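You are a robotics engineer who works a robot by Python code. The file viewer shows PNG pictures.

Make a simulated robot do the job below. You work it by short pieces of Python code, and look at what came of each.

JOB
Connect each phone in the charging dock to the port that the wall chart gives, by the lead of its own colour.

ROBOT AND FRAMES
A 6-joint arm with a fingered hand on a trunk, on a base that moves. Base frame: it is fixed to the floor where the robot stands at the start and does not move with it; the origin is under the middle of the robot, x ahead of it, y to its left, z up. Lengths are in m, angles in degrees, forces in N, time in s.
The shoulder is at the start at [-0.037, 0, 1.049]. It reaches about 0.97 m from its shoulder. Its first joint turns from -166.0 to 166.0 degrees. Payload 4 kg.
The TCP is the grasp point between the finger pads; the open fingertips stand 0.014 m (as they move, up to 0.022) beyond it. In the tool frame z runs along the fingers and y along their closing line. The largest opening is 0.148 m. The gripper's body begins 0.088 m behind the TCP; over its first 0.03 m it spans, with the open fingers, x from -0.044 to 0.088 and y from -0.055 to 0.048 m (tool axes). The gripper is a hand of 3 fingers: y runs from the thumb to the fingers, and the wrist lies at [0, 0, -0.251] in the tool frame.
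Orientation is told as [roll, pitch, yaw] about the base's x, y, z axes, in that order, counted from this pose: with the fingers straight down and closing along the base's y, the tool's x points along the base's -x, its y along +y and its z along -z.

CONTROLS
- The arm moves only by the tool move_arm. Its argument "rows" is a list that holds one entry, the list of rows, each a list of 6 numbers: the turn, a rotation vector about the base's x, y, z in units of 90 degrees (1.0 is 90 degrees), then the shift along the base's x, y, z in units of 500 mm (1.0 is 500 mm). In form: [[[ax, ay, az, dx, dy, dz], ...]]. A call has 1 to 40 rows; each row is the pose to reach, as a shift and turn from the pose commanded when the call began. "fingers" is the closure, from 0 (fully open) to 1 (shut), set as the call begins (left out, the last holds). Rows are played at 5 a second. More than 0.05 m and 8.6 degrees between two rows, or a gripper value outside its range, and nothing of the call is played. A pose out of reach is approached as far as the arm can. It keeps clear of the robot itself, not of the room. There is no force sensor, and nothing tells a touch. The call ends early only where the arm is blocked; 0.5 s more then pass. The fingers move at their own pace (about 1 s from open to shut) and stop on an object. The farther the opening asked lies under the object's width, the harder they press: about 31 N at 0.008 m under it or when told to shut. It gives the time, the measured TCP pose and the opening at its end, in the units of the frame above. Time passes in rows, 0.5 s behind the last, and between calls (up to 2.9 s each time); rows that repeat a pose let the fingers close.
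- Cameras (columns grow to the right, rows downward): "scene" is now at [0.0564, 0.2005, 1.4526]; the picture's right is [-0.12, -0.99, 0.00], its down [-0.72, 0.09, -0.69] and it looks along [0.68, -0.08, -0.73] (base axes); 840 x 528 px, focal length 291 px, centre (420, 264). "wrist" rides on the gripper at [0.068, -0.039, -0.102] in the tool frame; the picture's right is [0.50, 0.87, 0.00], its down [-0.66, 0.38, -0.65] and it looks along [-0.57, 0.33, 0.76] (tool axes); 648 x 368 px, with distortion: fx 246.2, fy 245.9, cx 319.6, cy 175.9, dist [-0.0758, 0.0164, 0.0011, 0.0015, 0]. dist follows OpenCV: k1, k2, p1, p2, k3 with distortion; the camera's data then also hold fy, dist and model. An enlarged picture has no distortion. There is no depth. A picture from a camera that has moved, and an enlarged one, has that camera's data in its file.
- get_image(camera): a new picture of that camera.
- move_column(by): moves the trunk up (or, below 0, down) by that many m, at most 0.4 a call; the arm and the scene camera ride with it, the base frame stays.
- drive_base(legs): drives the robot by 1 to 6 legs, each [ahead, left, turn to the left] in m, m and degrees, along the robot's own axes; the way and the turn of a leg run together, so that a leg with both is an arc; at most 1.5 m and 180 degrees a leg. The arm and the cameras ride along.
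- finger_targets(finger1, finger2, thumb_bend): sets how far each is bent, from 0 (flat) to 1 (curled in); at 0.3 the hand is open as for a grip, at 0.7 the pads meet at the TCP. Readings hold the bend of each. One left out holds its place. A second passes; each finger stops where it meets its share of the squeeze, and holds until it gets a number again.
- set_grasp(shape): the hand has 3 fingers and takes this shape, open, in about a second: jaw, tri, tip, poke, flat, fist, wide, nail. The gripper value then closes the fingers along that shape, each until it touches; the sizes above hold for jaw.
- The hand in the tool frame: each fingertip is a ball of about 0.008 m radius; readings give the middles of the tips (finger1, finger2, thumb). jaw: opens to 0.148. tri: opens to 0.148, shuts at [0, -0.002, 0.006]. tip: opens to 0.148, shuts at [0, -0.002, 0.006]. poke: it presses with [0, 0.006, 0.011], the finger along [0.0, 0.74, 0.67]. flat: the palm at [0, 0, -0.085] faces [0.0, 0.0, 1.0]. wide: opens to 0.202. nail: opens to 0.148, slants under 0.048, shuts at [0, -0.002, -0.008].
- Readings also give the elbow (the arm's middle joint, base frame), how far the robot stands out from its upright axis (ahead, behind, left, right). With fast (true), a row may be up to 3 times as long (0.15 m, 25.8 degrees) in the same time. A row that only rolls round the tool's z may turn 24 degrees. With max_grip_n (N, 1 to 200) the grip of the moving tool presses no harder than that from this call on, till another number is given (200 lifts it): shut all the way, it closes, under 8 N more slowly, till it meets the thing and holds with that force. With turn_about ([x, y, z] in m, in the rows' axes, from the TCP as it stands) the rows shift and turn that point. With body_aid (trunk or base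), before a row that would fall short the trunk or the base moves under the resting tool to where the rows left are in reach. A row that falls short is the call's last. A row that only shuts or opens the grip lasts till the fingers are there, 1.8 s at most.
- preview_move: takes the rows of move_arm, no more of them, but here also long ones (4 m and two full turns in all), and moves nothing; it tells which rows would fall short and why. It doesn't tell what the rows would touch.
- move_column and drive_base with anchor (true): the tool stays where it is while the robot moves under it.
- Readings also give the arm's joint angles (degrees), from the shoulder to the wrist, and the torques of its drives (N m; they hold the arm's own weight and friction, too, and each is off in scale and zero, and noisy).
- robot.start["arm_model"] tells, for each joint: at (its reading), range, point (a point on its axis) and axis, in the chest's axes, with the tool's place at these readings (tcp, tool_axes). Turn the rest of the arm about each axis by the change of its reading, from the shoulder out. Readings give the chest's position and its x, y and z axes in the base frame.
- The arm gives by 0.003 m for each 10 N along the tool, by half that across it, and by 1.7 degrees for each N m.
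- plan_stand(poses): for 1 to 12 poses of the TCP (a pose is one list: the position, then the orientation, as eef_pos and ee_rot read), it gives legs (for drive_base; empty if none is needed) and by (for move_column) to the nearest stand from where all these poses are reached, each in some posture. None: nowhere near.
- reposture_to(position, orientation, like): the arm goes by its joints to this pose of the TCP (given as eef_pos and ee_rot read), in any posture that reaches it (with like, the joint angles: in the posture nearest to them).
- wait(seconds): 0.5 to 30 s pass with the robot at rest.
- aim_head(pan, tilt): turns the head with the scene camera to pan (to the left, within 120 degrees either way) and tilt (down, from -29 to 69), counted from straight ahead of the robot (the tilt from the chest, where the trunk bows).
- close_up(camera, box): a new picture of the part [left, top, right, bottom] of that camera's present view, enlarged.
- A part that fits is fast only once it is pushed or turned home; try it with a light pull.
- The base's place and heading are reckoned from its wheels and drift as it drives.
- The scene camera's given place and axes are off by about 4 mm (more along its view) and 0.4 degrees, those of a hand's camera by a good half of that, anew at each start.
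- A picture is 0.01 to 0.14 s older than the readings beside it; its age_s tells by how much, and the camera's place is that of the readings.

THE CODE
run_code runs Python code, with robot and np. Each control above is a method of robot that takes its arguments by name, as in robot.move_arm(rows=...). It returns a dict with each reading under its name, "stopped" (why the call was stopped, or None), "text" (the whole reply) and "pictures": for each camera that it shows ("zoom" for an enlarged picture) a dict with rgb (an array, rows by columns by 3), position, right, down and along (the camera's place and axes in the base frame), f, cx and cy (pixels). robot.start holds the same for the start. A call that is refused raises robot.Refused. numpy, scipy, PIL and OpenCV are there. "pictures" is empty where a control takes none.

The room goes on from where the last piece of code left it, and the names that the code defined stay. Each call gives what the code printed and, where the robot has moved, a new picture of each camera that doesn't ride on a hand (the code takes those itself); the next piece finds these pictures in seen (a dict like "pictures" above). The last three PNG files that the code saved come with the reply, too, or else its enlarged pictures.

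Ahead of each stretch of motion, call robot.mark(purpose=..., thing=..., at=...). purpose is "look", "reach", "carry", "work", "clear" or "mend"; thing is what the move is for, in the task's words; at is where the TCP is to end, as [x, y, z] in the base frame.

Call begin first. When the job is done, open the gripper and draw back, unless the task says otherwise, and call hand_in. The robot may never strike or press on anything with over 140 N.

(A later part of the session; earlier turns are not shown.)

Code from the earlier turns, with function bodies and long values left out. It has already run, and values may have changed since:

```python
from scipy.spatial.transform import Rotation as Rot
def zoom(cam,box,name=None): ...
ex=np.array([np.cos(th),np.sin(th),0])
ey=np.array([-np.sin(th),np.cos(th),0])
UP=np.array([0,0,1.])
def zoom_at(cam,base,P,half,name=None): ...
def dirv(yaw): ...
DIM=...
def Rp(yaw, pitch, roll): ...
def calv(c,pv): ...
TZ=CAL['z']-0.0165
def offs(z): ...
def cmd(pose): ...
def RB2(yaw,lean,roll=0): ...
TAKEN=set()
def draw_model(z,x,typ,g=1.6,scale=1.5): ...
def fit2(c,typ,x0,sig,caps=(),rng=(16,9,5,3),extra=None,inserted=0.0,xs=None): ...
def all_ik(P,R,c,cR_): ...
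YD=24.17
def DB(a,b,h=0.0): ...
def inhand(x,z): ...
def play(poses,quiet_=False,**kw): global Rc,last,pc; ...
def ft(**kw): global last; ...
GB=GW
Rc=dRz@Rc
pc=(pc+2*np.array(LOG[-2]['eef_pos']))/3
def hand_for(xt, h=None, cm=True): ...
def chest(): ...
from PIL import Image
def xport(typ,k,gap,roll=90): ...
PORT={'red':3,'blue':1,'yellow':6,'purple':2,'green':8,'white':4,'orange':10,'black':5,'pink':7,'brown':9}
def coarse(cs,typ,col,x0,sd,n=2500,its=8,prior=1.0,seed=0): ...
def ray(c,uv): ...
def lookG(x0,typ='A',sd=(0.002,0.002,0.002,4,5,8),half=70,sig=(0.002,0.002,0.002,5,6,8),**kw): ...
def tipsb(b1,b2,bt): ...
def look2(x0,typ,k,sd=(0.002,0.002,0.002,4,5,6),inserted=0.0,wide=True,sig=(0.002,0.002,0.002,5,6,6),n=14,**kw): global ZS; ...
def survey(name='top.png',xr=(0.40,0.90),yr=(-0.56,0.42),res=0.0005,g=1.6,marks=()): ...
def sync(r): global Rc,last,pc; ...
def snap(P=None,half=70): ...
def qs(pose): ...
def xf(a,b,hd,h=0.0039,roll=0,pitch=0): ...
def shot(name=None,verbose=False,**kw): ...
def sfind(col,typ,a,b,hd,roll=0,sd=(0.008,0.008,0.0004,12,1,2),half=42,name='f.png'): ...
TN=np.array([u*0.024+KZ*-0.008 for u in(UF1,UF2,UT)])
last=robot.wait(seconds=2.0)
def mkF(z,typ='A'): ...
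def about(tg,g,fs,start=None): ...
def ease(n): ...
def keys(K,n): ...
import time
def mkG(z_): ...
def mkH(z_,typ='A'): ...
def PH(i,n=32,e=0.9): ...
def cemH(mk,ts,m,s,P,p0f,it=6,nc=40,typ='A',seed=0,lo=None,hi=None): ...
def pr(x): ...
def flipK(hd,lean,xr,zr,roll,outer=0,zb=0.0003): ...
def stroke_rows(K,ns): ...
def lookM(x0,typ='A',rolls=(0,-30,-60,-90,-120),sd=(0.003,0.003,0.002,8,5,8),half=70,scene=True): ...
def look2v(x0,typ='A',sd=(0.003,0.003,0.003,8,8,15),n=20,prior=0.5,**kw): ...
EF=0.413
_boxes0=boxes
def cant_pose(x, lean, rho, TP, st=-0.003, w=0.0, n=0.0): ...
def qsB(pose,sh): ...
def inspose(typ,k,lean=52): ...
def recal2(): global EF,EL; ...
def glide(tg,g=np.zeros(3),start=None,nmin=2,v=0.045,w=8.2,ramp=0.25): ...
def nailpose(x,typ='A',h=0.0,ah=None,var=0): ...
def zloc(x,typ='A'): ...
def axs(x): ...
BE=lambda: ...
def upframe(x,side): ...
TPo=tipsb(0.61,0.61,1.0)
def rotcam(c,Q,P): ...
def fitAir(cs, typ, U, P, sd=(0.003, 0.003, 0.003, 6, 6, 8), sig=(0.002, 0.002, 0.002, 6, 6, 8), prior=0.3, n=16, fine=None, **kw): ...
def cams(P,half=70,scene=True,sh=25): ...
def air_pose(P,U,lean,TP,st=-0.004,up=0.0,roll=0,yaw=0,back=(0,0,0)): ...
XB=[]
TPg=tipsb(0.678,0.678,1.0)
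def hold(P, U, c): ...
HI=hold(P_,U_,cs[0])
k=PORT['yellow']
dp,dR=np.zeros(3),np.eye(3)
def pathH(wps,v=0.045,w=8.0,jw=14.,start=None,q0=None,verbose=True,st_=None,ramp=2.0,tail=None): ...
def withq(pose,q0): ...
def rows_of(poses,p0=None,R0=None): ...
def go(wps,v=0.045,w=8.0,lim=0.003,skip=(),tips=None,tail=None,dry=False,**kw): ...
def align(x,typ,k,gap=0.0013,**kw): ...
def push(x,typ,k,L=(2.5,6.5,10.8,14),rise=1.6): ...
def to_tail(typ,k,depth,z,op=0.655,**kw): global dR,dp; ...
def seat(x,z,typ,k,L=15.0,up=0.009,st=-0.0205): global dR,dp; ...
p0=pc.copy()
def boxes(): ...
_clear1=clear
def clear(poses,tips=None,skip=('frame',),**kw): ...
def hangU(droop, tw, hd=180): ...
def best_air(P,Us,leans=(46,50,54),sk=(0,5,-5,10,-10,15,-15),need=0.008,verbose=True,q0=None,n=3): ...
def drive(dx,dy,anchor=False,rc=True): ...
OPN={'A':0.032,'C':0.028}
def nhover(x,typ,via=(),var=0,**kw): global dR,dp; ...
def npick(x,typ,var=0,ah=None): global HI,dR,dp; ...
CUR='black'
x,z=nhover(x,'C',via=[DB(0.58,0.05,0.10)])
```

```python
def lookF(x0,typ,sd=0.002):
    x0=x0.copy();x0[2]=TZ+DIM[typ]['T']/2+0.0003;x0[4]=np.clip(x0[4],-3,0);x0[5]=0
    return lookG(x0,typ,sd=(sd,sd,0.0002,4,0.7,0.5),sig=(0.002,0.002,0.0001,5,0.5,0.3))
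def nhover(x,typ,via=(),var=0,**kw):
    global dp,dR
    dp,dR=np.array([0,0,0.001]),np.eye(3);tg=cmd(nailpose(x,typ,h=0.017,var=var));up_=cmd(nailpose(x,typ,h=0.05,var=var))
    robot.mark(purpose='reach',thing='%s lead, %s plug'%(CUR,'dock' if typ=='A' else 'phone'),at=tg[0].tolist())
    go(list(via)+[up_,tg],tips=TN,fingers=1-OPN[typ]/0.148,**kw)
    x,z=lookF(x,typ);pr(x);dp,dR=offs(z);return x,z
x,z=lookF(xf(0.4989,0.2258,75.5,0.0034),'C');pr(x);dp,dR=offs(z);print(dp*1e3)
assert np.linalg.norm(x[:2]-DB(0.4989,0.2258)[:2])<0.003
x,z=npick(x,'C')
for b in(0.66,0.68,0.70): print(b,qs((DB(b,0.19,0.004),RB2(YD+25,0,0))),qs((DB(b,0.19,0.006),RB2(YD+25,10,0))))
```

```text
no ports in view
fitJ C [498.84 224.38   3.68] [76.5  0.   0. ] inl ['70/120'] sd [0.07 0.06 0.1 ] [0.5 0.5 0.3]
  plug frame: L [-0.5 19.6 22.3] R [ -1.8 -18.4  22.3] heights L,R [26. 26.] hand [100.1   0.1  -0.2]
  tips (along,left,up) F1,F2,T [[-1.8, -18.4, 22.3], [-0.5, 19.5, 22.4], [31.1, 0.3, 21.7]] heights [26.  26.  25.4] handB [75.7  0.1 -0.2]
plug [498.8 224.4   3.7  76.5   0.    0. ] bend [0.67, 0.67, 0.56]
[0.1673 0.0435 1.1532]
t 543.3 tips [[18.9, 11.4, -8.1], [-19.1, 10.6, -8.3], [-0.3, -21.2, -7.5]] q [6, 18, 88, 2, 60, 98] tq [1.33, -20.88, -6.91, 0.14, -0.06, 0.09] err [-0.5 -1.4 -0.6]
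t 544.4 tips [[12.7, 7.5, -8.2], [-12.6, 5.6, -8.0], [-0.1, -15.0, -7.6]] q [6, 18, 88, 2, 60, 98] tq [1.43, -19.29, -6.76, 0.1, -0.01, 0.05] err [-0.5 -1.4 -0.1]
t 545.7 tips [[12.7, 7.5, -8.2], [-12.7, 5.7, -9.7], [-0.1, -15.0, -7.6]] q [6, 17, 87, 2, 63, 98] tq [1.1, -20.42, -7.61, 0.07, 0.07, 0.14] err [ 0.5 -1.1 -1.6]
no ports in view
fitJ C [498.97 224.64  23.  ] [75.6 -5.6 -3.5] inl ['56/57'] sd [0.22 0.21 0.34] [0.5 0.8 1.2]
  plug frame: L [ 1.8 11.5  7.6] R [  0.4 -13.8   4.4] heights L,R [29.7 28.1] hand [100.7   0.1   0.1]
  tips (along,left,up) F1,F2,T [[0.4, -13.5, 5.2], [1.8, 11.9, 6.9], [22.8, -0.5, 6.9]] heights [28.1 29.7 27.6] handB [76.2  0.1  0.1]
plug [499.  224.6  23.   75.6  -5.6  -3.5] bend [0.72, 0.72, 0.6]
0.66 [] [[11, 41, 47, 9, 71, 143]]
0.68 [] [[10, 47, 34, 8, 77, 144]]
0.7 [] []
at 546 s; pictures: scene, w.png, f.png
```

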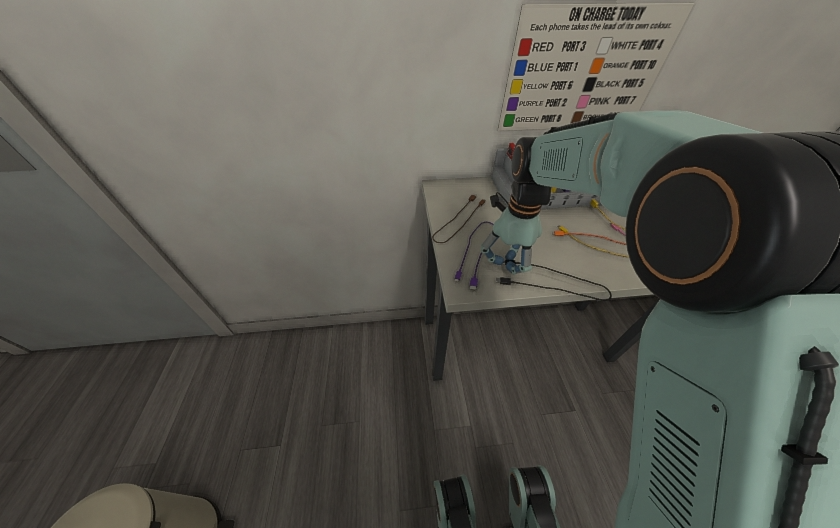

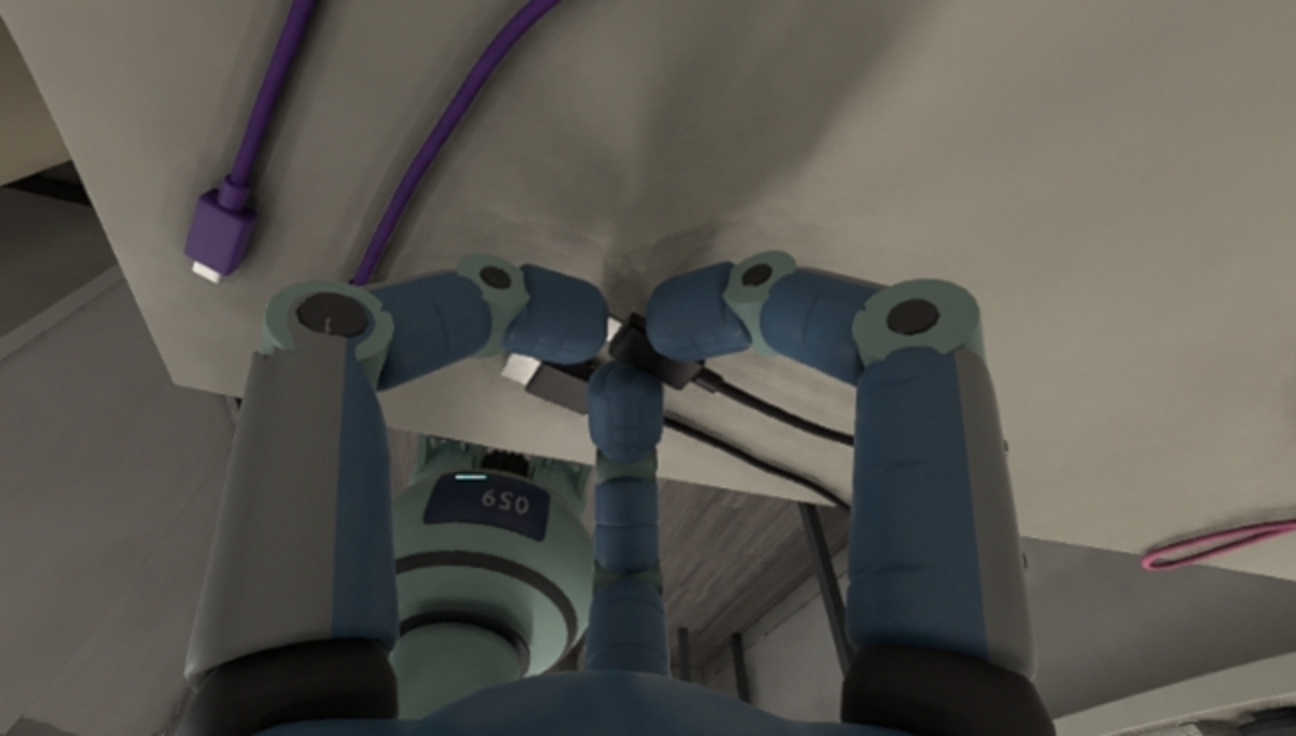

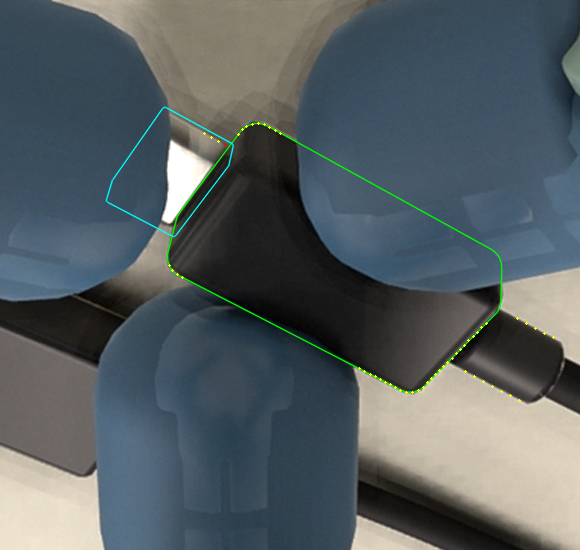

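```python
tg=(DB(0.692,0.195,0.010),RB2(YD+38,15,0))
robot.mark(purpose='carry',thing='black lead, phone plug (lay it further in)',at=tg[0].tolist())
go([DB(0.60,0.205,0.04),tg],v=0.04)
play([tg,tg,(tg[0]+UP*0.01-ex*0.003,tg[1]),(tg[0]+UP*0.035-ex*0.015,tg[1])],fingers=1-0.034/0.148)
survey(xr=(0.36,0.84),yr=(-0.1,0.42),res=0.0006);
```

```text
rows 8 way [[6, 17, 87, 1, 63, 98], [12, 49, 32, 14, 77, 129]] J2min 17 J3 32 87 |J5|min 63
clearance {'ph1': (-2.7, 'cam', 7), 'table': (6.8, 'F1m', 7)}
Traceback (most recent call last):
  File "code433", line 3, in <module>
    go([DB(0.60,0.205,0.04),tg],v=0.04)
    ~~^^^^^^^^^^^^^^^^^^^^^^^^^^^^^^^^^
  File "code424", line 21, in go
    if bad: raise RuntimeError('clearance '+str(bad))
            ^^^^^^^^^^^^^^^^^^^^^^^^^^^^^^^^^^^^^^^^^
RuntimeError: clearance {'ph1': (np.float64(-0.0026960556369351775), np.str_('cam'), 7)}
at 546 s; pictures: none, as the robot has not moved
```

```python
tg=(DB(0.688,0.202,0.009),RB2(YD+50,15,0)@np.eye(3));tg=(tg[0],Rot.from_rotvec(-ey*np.radians(15)).as_matrix()@RB2(YD+50,0,0));print(qs(tg))
robot.mark(purpose='carry',thing='black lead, phone plug (lay it further in)',at=tg[0].tolist())
go([DB(0.60,0.21,0.04),tg],v=0.04)
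play([tg,tg,(tg[0]+UP*0.01-ex*0.003,tg[1]),(tg[0]+UP*0.035-ex*0.015,tg[1])],fingers=1-0.034/0.148)
survey(xr=(0.36,0.84),yr=(-0.1,0.42),res=0.0006);
```

```text
[[8, 40, 48, 4, 63, 122]]
rows 8 way [[6, 17, 87, 1, 63, 98], [8, 40, 48, 4, 63, 122]] J2min 17 J3 48 87 |J5|min 63
clearance {'table': (2.8, 'F2m', 7), 'dock': (11.3, 'F1p', 7)}
Traceback (most recent call last):
  File "code434", line 3, in <module>
    go([DB(0.60,0.21,0.04),tg],v=0.04)
    ~~^^^^^^^^^^^^^^^^^^^^^^^^^^^^^^^^
  File "code424", line 21, in go
    if bad: raise RuntimeError('clearance '+str(bad))
            ^^^^^^^^^^^^^^^^^^^^^^^^^^^^^^^^^^^^^^^^^
RuntimeError: clearance {'table': (np.float64(0.0028017862618649574), np.str_('F2m'), 7)}
at 546 s; pictures: none, as the robot has not moved
```

```python
tg=(tg[0]+UP*0.002,tg[1])
go([DB(0.60,0.21,0.04),tg],v=0.04)
play([tg,tg,(tg[0]+UP*0.01-ex*0.003,tg[1]),(tg[0]+UP*0.035-ex*0.015,tg[1])],fingers=1-0.034/0.148)
survey(xr=(0.36,0.84),yr=(-0.1,0.42),res=0.0006);
```

```text
rows 8 way [[6, 17, 87, 1, 63, 98], [8, 40, 47, 4, 64, 122]] J2min 17 J3 47 87 |J5|min 63
clearance {'table': (4.8, 'F2m', 7), 'dock': (11.8, 'F1p', 7)}
t 547.7 tips [[12.7, 7.5, -8.2], [-13.8, 6.4, -7.5], [0.3, -14.2, -8.8]] q [8, 41, 47, 4, 64, 122] tq [1.52, -27.38, -7.9, 0.12, -0.25, 0.04] err [ 1.5 -0.2  0.3]
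t 549.8 tips [[22.5, 12.0, -8.9], [-22.6, 11.9, -7.3], [0.0, -24.3, -8.7]] q [8, 36, 51, 4, 65, 122] tq [1.81, -25.56, -8.44, 0.11, -0.17, 0.15] err [-0.9 -1.3  0.7]
at 550 s; pictures: scene, top.png
```

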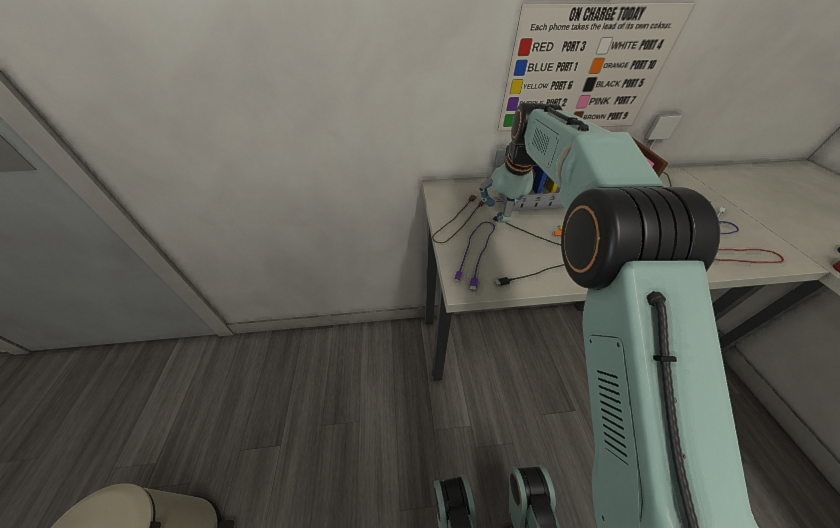

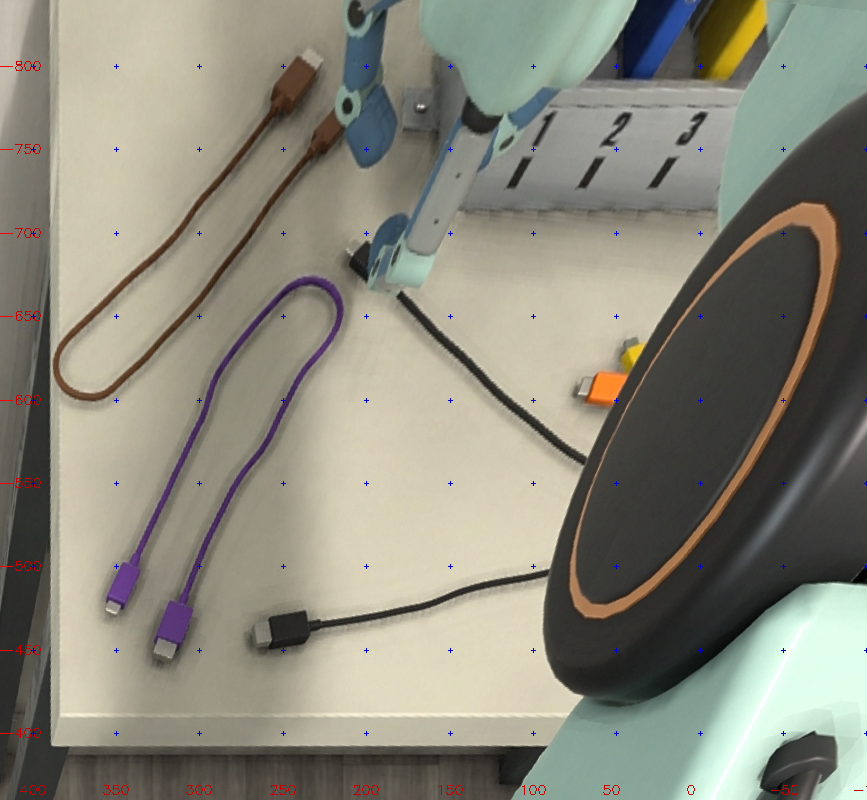

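```python
x=sfind('black','A',0.462,0.246,97)
x,z=nhover(x,'A',via=[DB(0.58,0.23,0.07)],var=120)
x,z=npick(x,'A',var=120,ah=0.010)
```

```text
fit A [0.3186 0.4163 0.8024] [124.2   0.1   0.8] inl 119/176 sc 56 sd [0.27 0.07 0.3 ] [0.4 0.5 0.9] | others [(56, 1), (55, 1)]
black A [462.3 247.2   3.2  99.8   0.1   0.8]
rows 25 way [[8, 36, 50, 4, 65, 122], [3, 9, 94, 1, 63, -43], [3, 11, 97, 1, 58, -43]] J2min 9 J3 50 97 |J5|min 58
clearance all > 12 mm
t 555.2 tips [[21.0, 12.0, -8.1], [-21.0, 12.4, -7.8], [-0.8, -24.2, -8.3]] q [3, 11, 97, 1, 58, -43] tq [0.74, -18.39, -6.97, 0.09, 0.03, 0.15] err [-0.3  0.2 -0.7]
no ports in view
fitJ A [463.12 247.86   3.99] [99.4  0.3  0.5] inl ['139/176'] sd [0.08 0.03 0.09] [0.2 0.3 0.3]
  plug frame: L [  0.1 -20.3  20.6] R [36.1  1.3 20.7] heights L,R [24.4 24.9] hand [-115.8    0.1   -0.3]
  tips (along,left,up) F1,F2,T [[36.1, 1.1, 20.7], [0.1, -20.4, 20.4], [-1.0, 21.3, 21.1]] heights [24.9 24.4 25. ] handB [-140.2    0.1   -0.3]
plug [463.1 247.9   4.   99.4   0.3   0.5] bend [0.66, 0.66, 0.55]
t 556.1 tips [[19.7, 11.9, -8.6], [-21.0, 12.4, -7.8], [-0.8, -24.2, -8.3]] q [4, 12, 98, 1, 55, -43] tq [0.4, -18.16, -6.33, 0.07, -0.02, 0.19] err [ 0.3 -0.9 -0.7]
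t 556.8 tips [[14.8, 7.4, -7.9], [-15.9, 8.6, -7.4], [0.6, -17.2, -8.5]] q [4, 12, 98, 1, 55, -43] tq [1.23, -18.31, -6.82, 0.08, 0.07, 0.16] err [ 0.2 -0.6 -0.5]
t 557.9 tips [[12.0, 7.0, -9.7], [-13.6, 9.1, -8.7], [0.6, -17.2, -8.5]] q [4, 11, 97, 1, 58, -43] tq [1.1, -17.39, -7.24, 0.09, 0.05, 0.14] err [-0.4 -0.6 -0.9]
no ports in view
fitJ A [464.73 245.64  24.06] [99.7 -9.5  2.7] inl ['81/97'] sd [0.28 0.04 0.3 ] [0.3 0.6 0.8]
  plug frame: L [  3.9 -13.8   6.5] R [24.7  0.9 10.3] heights L,R [29.2 30.1] hand [-116.4   -0.3    0.1]
  tips (along,left,up) F1,F2,T [[24.7, 0.4, 10.3], [3.9, -14.0, 5.9], [3.4, 15.8, 5.4]] heights [30.1 29.2 28.8] handB [-140.8   -0.3    0.1]
plug [464.7 245.6  24.1  99.7  -9.5   2.7] bend [0.72, 0.71, 0.58]
at 558 s; pictures: scene, w.png, f.png
```

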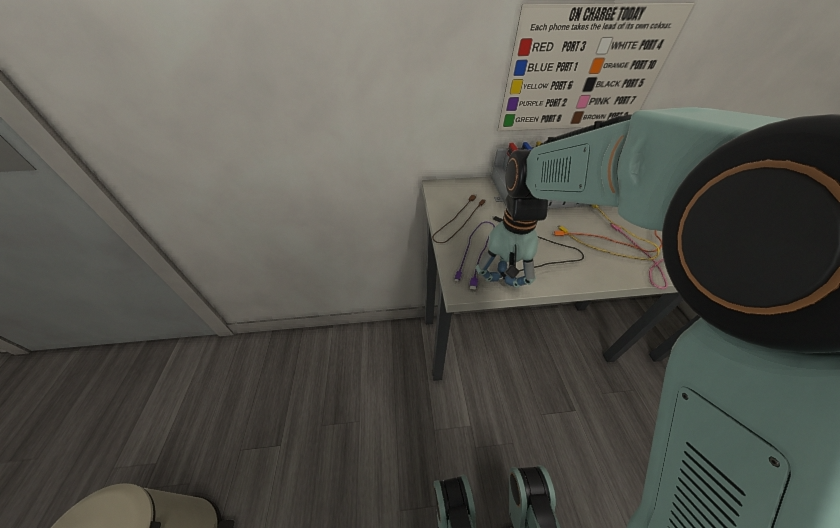

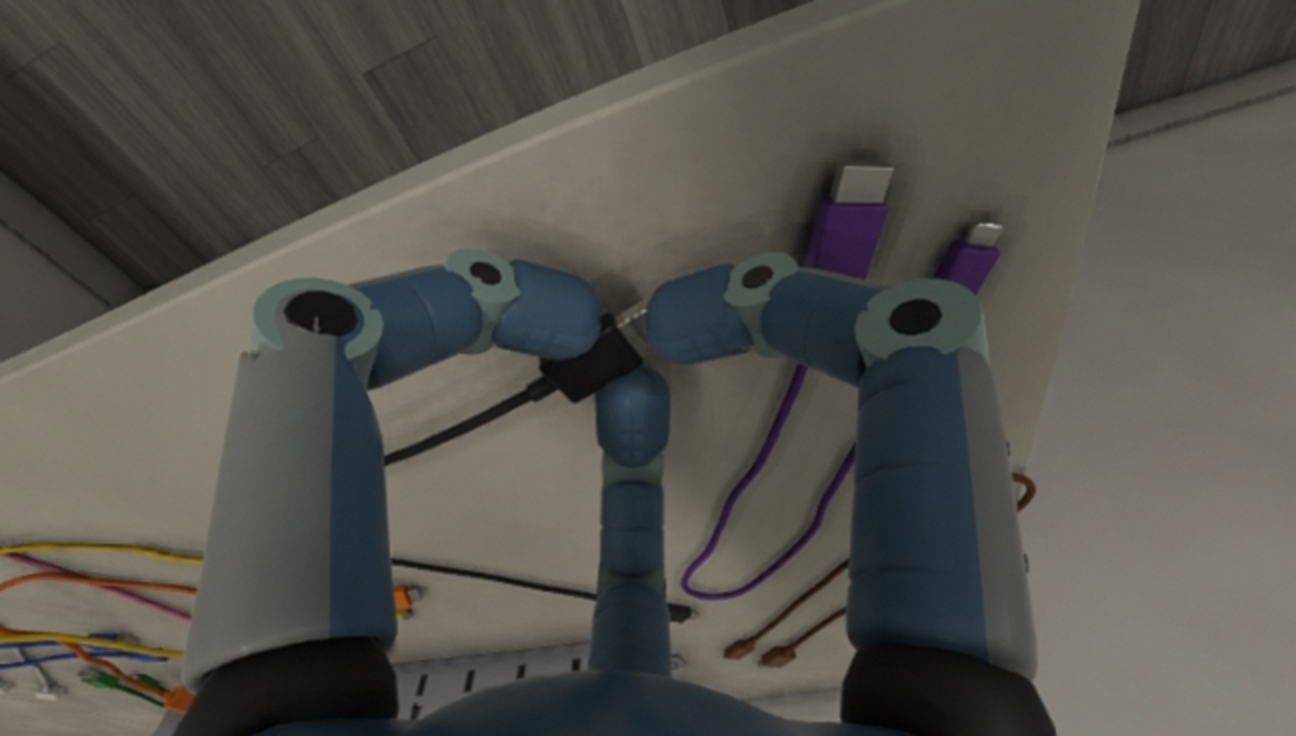

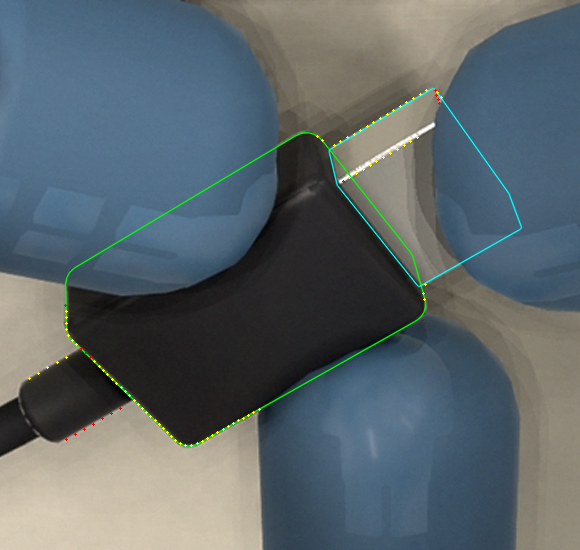

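```python
pit=x[4]
w1=hand_for(xf(0.39,0.205,100,0.03,0,pit));w2=hand_for(xf(0.338,0.165,100,-0.01,0,pit));w3=hand_for(xf(0.335,0.135,100,-0.10,0,pit))
robot.mark(purpose='carry',thing='black lead, dock plug (hang it over the edge to grip it by its faces)',at=w3[0].tolist())
go([w1,w2,w3],v=0.04)
S=robot.get_image(camera='scene')['pictures']['scene'];z1=zoom('scene',[450,195,660,327+60]) if False else None
z=snap(w3[0])
```

```text
rows 9 way [[3, 11, 97, 1, 58, -43], [11, 0, 113, 4, 51, -53], [19, -2, 124, 8, 43, -64], [22, 10, 127, 13, 29, -73]] J2min -3 J3 97 127 |J5|min 29
clearance all > 12 mm
t 560.2 tips [[12.0, 7.0, -9.7], [-15.4, 9.4, -8.3], [0.6, -17.2, -8.5]] q [22, 10, 127, 14, 29, -74] tq [1.38, -15.25, -4.49, 0.11, 0.0, 0.14] err [-0.4 -0.2 -0.1]
no ports in view
at 562 s; pictures: scene, w.png, z.png
```

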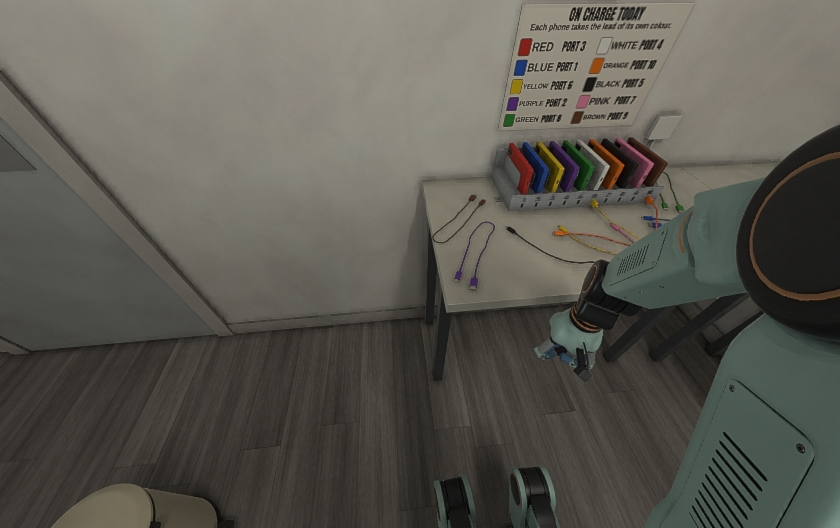

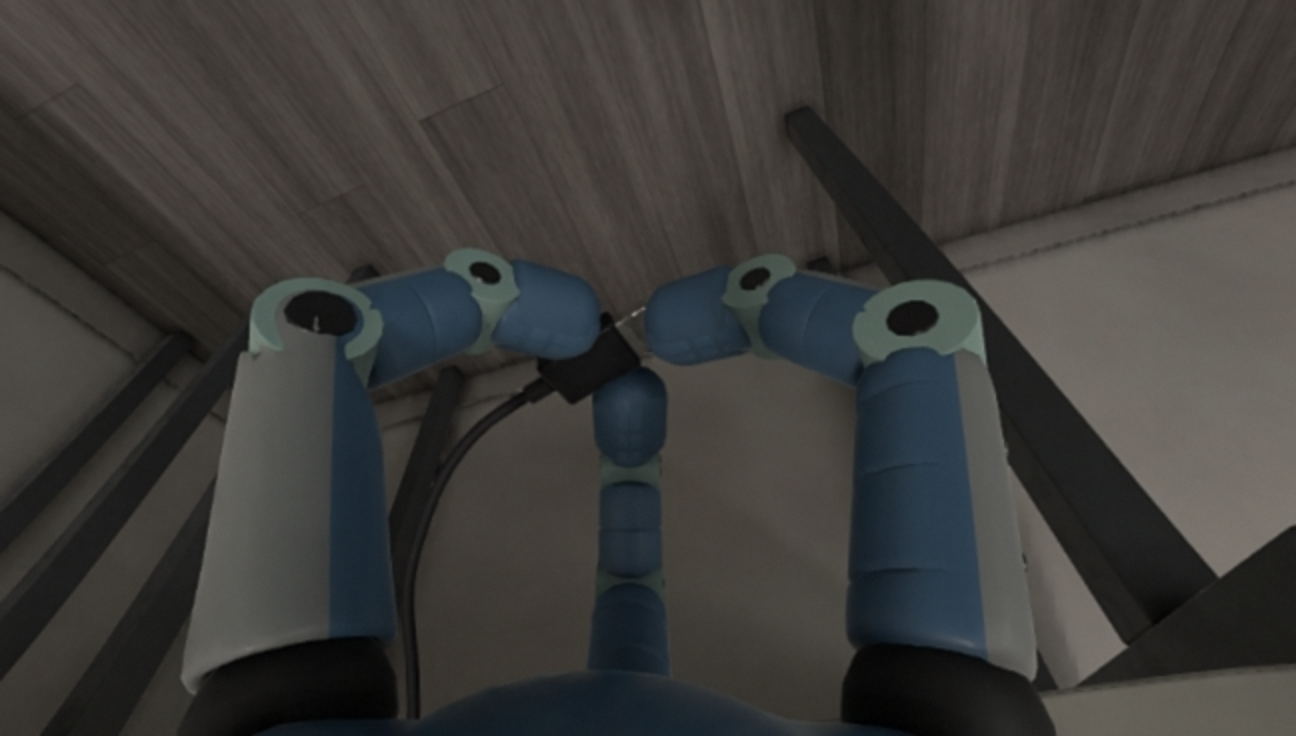

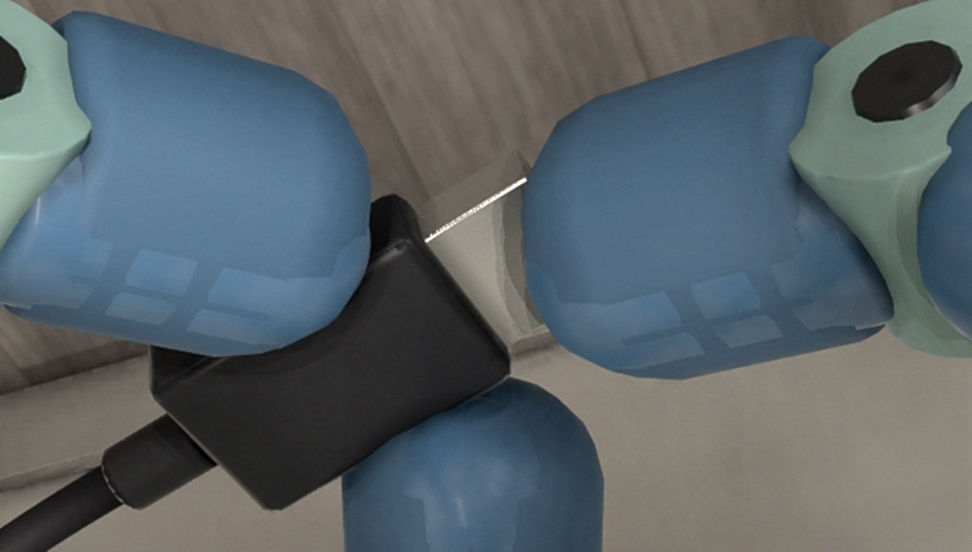

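```python
survey(xr=(0.30,0.78),yr=(-0.15,0.35),res=0.0006);
```

```text
at 562 s; pictures: top.png
```

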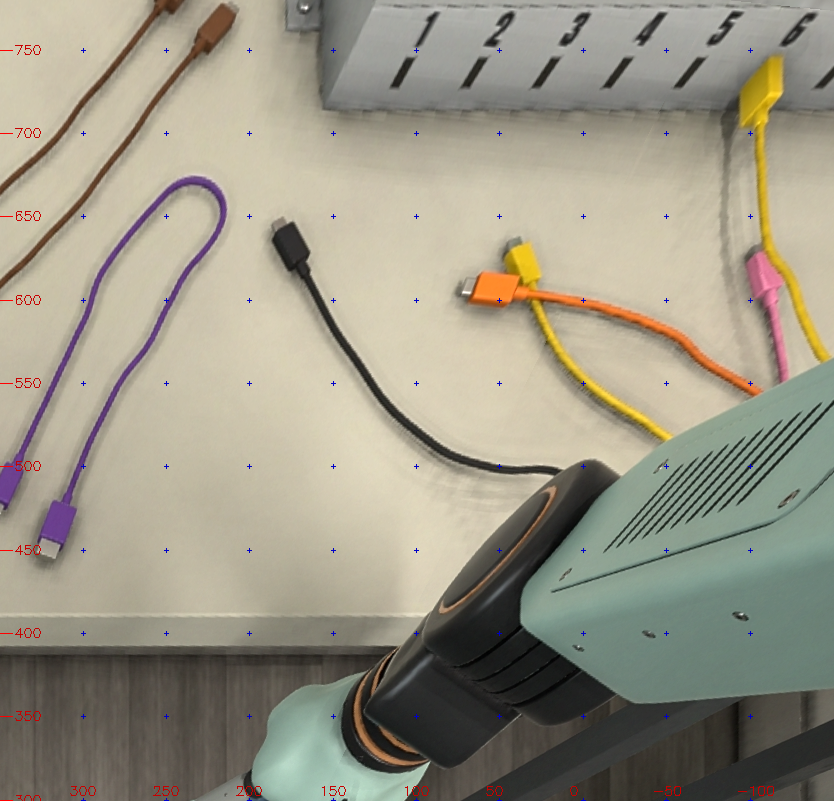

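```python
w4=hand_for(xf(0.338,0.125,100,-0.16,0,pit));go([w4],v=0.03)
play([w4,w4,w4],fingers=1-0.05/0.148)
S=robot.get_image(camera='scene')['pictures']['scene'];z1=zoom('scene',[470,210,750,386]);Image.fromarray(np.clip(z1['rgb']*1.7,0,255).astype(np.uint8)).save('s.png')
W,pv=shot(verbose=False);Image.fromarray(np.clip(W['rgb']*1.5,0,255).astype(np.uint8)).resize((1296,736),Image.BICUBIC).save('w.png')
```

```text
rows 5 way [[22, 10, 127, 13, 29, -73], [23, 19, 126, 19, 21, -79]] J2min 10 J3 126 127 |J5|min 21
clearance all > 12 mm
t 563.6 tips [[12.0, 7.0, -9.7], [-15.2, 8.0, -7.6], [0.6, -17.2, -8.5]] q [23, 19, 126, 20, 20, -80] tq [2.35, -16.24, -3.53, 0.22, -0.05, 0.05] err [ 0.1 -0.5 -0.5]
t 565.5 tips [[27.6, 16.3, -7.1], [-27.7, 16.5, -6.7], [0.3, -33.3, -6.4]] q [23, 19, 126, 20, 20, -80] tq [2.42, -16.53, -3.61, 0.11, 0.03, 0.05] err [-0.  -0.5 -0.5]
no ports in view
at 568 s; pictures: scene, s.png, w.png
```

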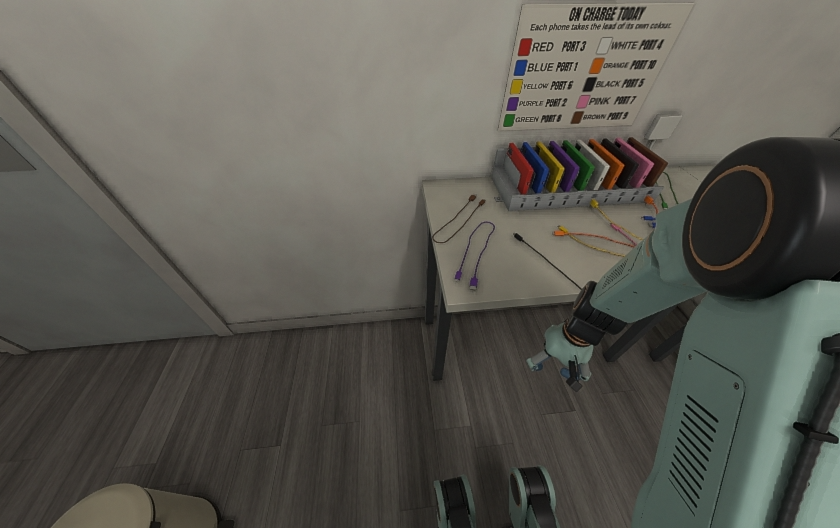

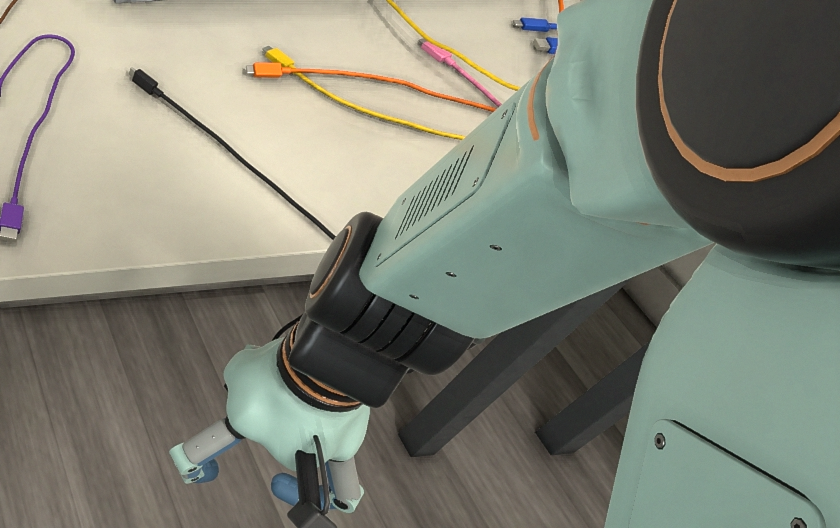

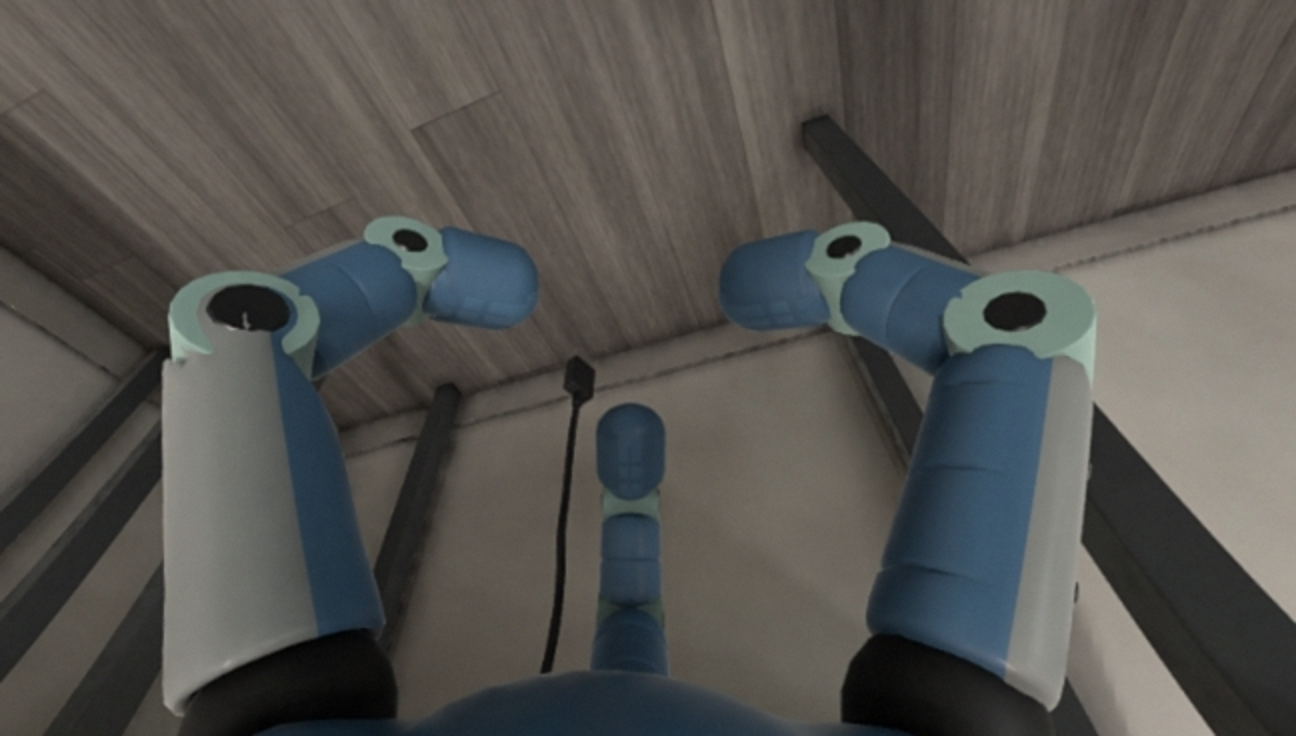

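```python
def downU(az,tilt=(0,0)):
    n=-UP+ex*tilt[0]+ey*tilt[1];n/=np.linalg.norm(n);w=dirv(YD+az);w=w-(w@n)*n;w/=np.linalg.norm(w);return np.stack([n,np.cross(w,n),w],1)
def findHang(c,typ,P0,dist=(0.85,1.0,1.15),azs=(180,135,90,225),show=True):
    o=np.array(c['position']);res=[]
    for f_ in dist:
        for az in azs:
            P=o+(P0-o)*f_;U=downU(az);cq=rotcam(c,U.T,P)
            x1=coarse([cq],typ,CUR,np.r_[P,0,0,90],(0.004,0.004,0.004,14,14,20),prior=0.1,n=1000,its=7)
            try: q=fit2(cq,typ,x1,(0.02,0.02,0.02,20,20,30),(),xs=x1,rng=(10,6,3))
            except Exception as e: continue
            x2=q['x'];res.append((q['sc'],q['inl'],q['n'],P+U@(x2[:3]-P),U@Rp(x2[3],x2[4],x2[5]-90),cq,x2))
    res.sort(key=lambda r:-r[0])
    for r in res[:4]: print(round(r[0]),r[1],r[2],np.round(BE()@(r[3]-[0,0,TZ])*1e3,1),'nose',np.round(BE()@r[4][:,0],2),'up',np.round(BE()@r[4][:,2],2))
    r=res[0];Image.fromarray(draw_model(r[5],r[6],typ,2.2)).save('f.png');U=r[4]
    if U[:,2]@ex>0: U=U@np.diag([1,-1,-1])
    return r[3],U
Wc=calv(W,pv);o,d=ray(Wc,(289.5,190));P0=o+d*(0.425-o@ex)/(d@ex);print(np.round(BE()@(P0-[0,0,TZ])*1e3),np.linalg.norm(P0-o))
zw=calv(zoom_at('wrist',Wc,P0,40),pv);t0=time.time();Pd,Ud=findHang(zw,'A',P0);print(time.time()-t0)
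```

```text
[ 425.   74. -248.] 0.2610957805027288
123 172 182 [ 421.5   77.2 -249.4] nose [ 0.06 -0.01 -1.  ] up [-0.94 -0.34 -0.05]
123 171 181 [ 421.5   77.2 -249.4] nose [ 0.05 -0.01 -1.  ] up [-0.94 -0.34 -0.05]
123 171 181 [ 421.5   77.2 -249.4] nose [ 0.06 -0.   -1.  ] up [-0.94 -0.34 -0.05]
122 171 181 [ 421.6   77.2 -249.5] nose [ 0.05 -0.   -1.  ] up [-0.94 -0.34 -0.05]
7.805588960647583
at 569 s; pictures: f.png
```

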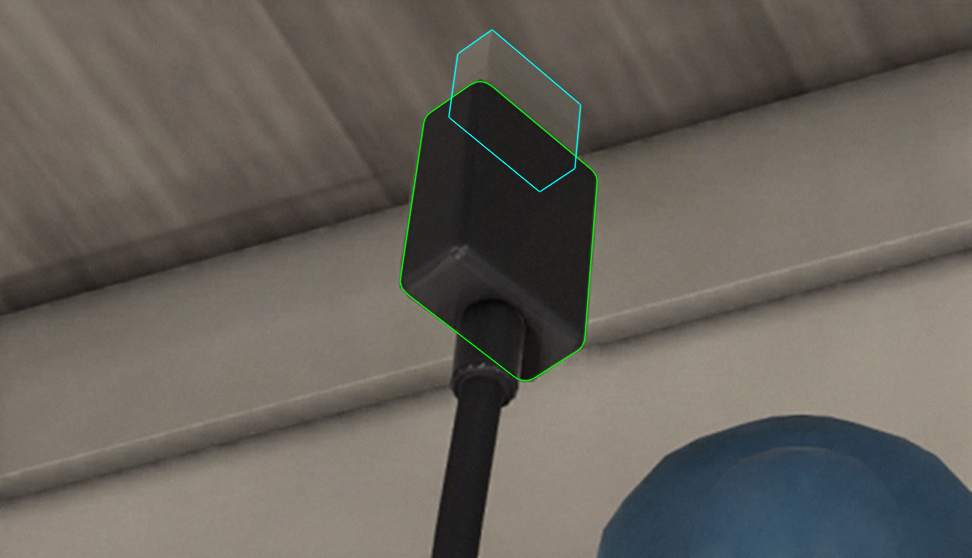

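```python
def air_go(P,U,typ,lean=50,roll=0,yaw=0,pre=(-0.02,0,0.045),shape=True,via=()):
    global dp,dR,XB
    dp,dR=np.array([0,0,0.0007]),np.eye(3);TPg=tipsb(*([0.678,0.678,1] if typ=='A' else [0.681,0.681,1]))
    tg=cmd(air_pose(P,U,lean,TPg,roll=roll,yaw=yaw));w0=cmd(air_pose(P,U,lean,TPg,roll=roll,yaw=yaw,back=pre))
    robot.mark(purpose='reach',thing='%s lead, hanging plug'%CUR,at=tg[0].tolist())
    ps=go(list(via)+[w0,tg],tips=TPo,tail=3,dry=True)
    if shape: ft(finger1=0.62,finger2=0.62,thumb_bend=1.0)
    play(ps,max_grip_n=13);cs=cams(P,scene=False);P,U=fitAir(cs,typ,U,P);dp,dR=offs(cs[0]);return P,U
def air_pinch(P,U,typ,lean=50,roll=0,yaw=0,st=-0.0045,up=-0.0005):
    global HI
    TPg=tipsb(*([0.678,0.678,1] if typ=='A' else [0.681,0.681,1]));tg=cmd(air_pose(P,U,lean,TPg,st=st,up=up,roll=roll,yaw=yaw))
    if np.linalg.norm(tg[0]-pc)>0.0007: play(glide(tg,nmin=2))
    b=0.695 if typ=='A' else 0.698;ft(finger1=b,finger2=b);cs=cams(P,scene=False);P,U=fitAir(cs,typ,U,P,sd=(0.002,0.002,0.002,4,4,5));HI=hold(P,U,cs[0]);return P,U
print(qs(air_pose(Pd,Ud,50,TPg)),qs(air_pose(Pd,Ud,50,TPg,back=(-0.02,0,0.045))))
Pd,Ud=air_go(Pd,Ud,'A')
```

```text
[[39, 44, 121, -64, -48, 9]] [[45, 42, 126, -68, -51, 7]]
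rows 13 way [[23, 19, 126, 19, 21, -79], [45, 42, 126, -68, -50, 7], [39, 44, 121, -64, -48, 9]] J2min 17 J3 121 141 |J5|min 1
clearance all > 12 mm
t 569.9 bend [0.63, 0.63, 0.59] tips [[22.6, 13.4, -3.9], [-22.4, 14.1, -3.9], [0.0, -17.3, -8.3]] 
t 573.0 tips [[19.4, 11.2, 5.5], [-20.1, 11.2, 6.8], [0.3, 28.5, -38.2]] q [39, 44, 121, -64, -48, 9] tq [3.85, -20.78, -1.48, 0.34, -0.6, 0.07] err [-1.2  0.1 -0.5]
no ports in view
fitJ A [ 421.26   77.94 -251.77] [-24.3  -0.   88.6] inl ['184/209'] sd [0.37 0.36 0.52] [0.3 0.5 0.6]
  plug frame: L [ -5.2  -2.6 -18.6] R [-6.4 -2.7 20.9] heights L,R [-254.8 -253.9] hand [-0.3 50.2 -0.1]
air [ 423.9   77.4 -248.7] nose [ 0.06 -0.01 -1.  ] up [-0.93 -0.37 -0.05] tips [[-6.4, -20.9, -2.7], [-5.2, 18.6, -2.6], [-50.9, -1.8, 12.4]] hand [-0.4 50.2  1.3]
at 573 s; pictures: scene, w.png, f.png
```

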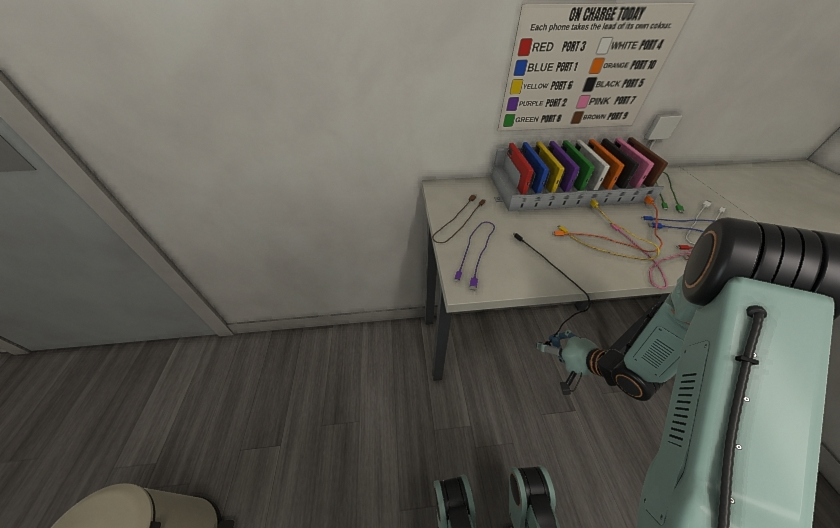

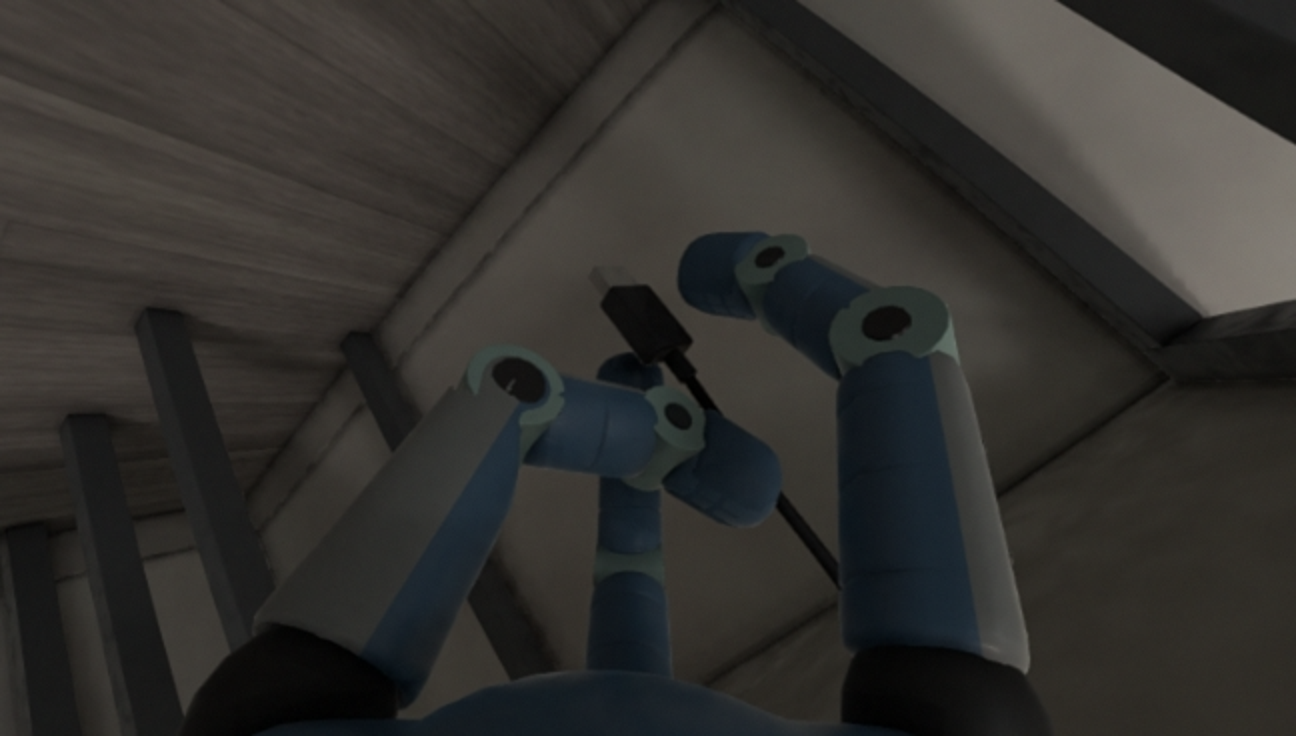

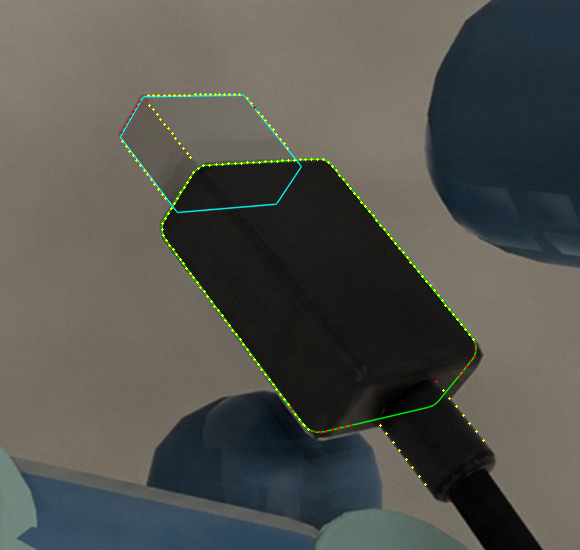

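```python
Pd,Ud=air_pinch(Pd,Ud,'A');k=PORT[CUR]
def plan_in(typ,k,gap=0.005,branch=None,out=0.06,hi=0.09,dy=0.0,show=False):
    global dp,dR
    dp,dR=np.array([0,0,0.003]),np.eye(3);xa=xport(typ,k,0.05);xa[2]+=0.02;a,b=hand_for(xa),hand_for(xport(typ,k,gap));G=pc+Rc@GB;y0=G@ey;h0=G[2]-TZ;yk=b[0]@ey;best=None
    hi=max(hi,xa[2]-TZ+0.01)
    for q in all_ik(b[0],b[1],*chest()):
        if abs(q[3])>160 or abs(q[5])>168 or (branch and np.sign(q[4])!=branch): continue
        for vert in(False,True):
            w=[DB(EF-out+0.01,y0+dy*0.5,h0*0.6)] if h0<-0.1 else []
            if vert:
                zt=-UP+ex*0.12;rv=np.cross(Rc[:,2],zt/np.linalg.norm(zt));R1=Rot.from_rotvec(rv/np.linalg.norm(rv)*np.arcsin(min(1,np.linalg.norm(rv)))).as_matrix()@Rc
                w1=(DB(EF-out-0.005,y0+dy,0.0)-R1@GB,R1);o=all_ik(*w1,*chest())
                if not o: continue
                w.append((w1[0],w1[1],min(o,key=lambda u:abs(u[3]))))
            else: w.append(DB(EF-out,y0+dy,0.0))
            w+=[DB(0.47,0.6*y0+0.4*yk,hi),withq(a,q),withq(b,q)]
            try: ps=pathH(w,tail=4,verbose=False)
            except Exception as e: continue
            r=clear(ps,verbose=False);c=min([v[0] for v in r.values()]+[0.012]);Q=pathH.q
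            ok=c>0.004 and Q[:,2].max()<145 and abs(Q[:,4]).max()<113 and len(ps)<=40 and 'every row' in robot.preview_move(rows=[rows_of(ps)])['text']
            print('branch',np.round(q).astype(int).tolist(),'vert',vert,'rows',len(ps),'clear %.1f'%(c*1e3),'J3max %.0f'%Q[:,2].max(),'ok',ok)
            if ok and (best is None or len(ps)<len(best)): best=ps;plan_in.q=Q
    if show and best:
        for (p_,R_),q in list(zip(best,plan_in.q))[::2]: print(np.round(BE()@(p_-[0,0,TZ])*1e3),np.round(BE()@(R_@HI[1][:,0]),2),np.round(q))
    return best
ps=plan_in('A',k,show=True)
```

```text
t 573.9 tips [[19.4, 11.2, 5.5], [-20.1, 11.2, 6.8], [-0.5, 29.1, -38.3]] q [39, 44, 120, -65, -48, 9] tq [3.7, -19.9, -2.05, 0.36, -0.55, 0.07] err [ 0.2 -0.6 -0.2]
t 575.2 bend [0.68, 0.68, 1.0] tips [[9.4, 5.1, 6.8], [-10.3, 4.8, 6.9], [0.0, 28.0, -38.3]] 
no ports in view
fitJ A [ 427.38   78.26 -246.29] [-22.7   4.4  90.5] inl ['137/150'] sd [0.34 0.34 0.44] [0.3 0.5 0.5]
  plug frame: L [-4.6 -1.7 -8.2] R [-5.4 -1.7 11.5] heights L,R [-248.3 -248.5] hand [ 0.3 50.   0.2]
air [ 422.6   74.5 -251.6] nose [-0.   -0.06 -1.  ] up [-0.93 -0.35  0.03] tips [[-5.4, -11.5, -1.7], [-4.6, 8.2, -1.7], [-53.3, -0.7, 13.4]] hand [-1.5 45.6 -0.4]
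ray fix -3.3; tips at [-3.7 -0.  -4.2]
branch [33, 38, 65, -127, -33, -64] vert False rows 25 clear 5.4 J3max 141 ok True
branch [33, 38, 65, -127, -33, -64] vert True rows 34 clear 5.4 J3max 132 ok True
branch [33, 38, 65, 53, 33, 116] vert False rows 31 clear 5.4 J3max 141 ok True
branch [33, 38, 65, 53, 33, 116] vert True rows 40 clear 5.4 J3max 132 ok False
[ 412.   73. -239.] [ 0.   -0.09 -1.  ] [ 40.  43. 121. -65. -48.   7.]
[ 385.   71. -206.] [ 0.06 -0.27 -0.96] [ 42.  37. 127. -66. -46.  -7.]
[ 362.   70. -166.] [ 0.15 -0.44 -0.89] [ 44.  29. 133. -67. -44. -22.]
[ 355.   69. -122.] [ 0.28 -0.57 -0.77] [ 45.  21. 137. -69. -42. -34.]
[352.  68. -72.] [ 0.43 -0.66 -0.62] [ 46.  12. 140. -72. -41. -44.]
[351.  69. -20.] [ 0.56 -0.7  -0.45] [ 47.   3. 141. -76. -39. -53.]
[357.  67.  26.] [ 0.69 -0.67 -0.28] [ 47.  -4. 140. -81. -38. -60.]
[398.  51.  69.] [ 0.81 -0.58 -0.12] [ 46.  -5. 133. -86. -36. -65.]
[461.  25.  98.] [ 0.9  -0.43 -0.01] [ 43.   1. 119. -94. -35. -69.]
[531.  -4.  89.] [ 0.97 -0.25  0.01] [  40.   11.  104. -105.  -34.  -72.]
[609. -36.  58.] [ 1.   -0.07  0.  ] [  37.   25.   85. -116.  -34.  -73.]
[668. -52.  33.] [ 1.    0.01 -0.  ] [  34.   35.   70. -125.  -33.  -69.]
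[688. -50.  24.] [1. 0. 0.] [  33.   38.   65. -127.  -33.  -64.]
at 575 s; pictures: scene, w.png, f.png
```

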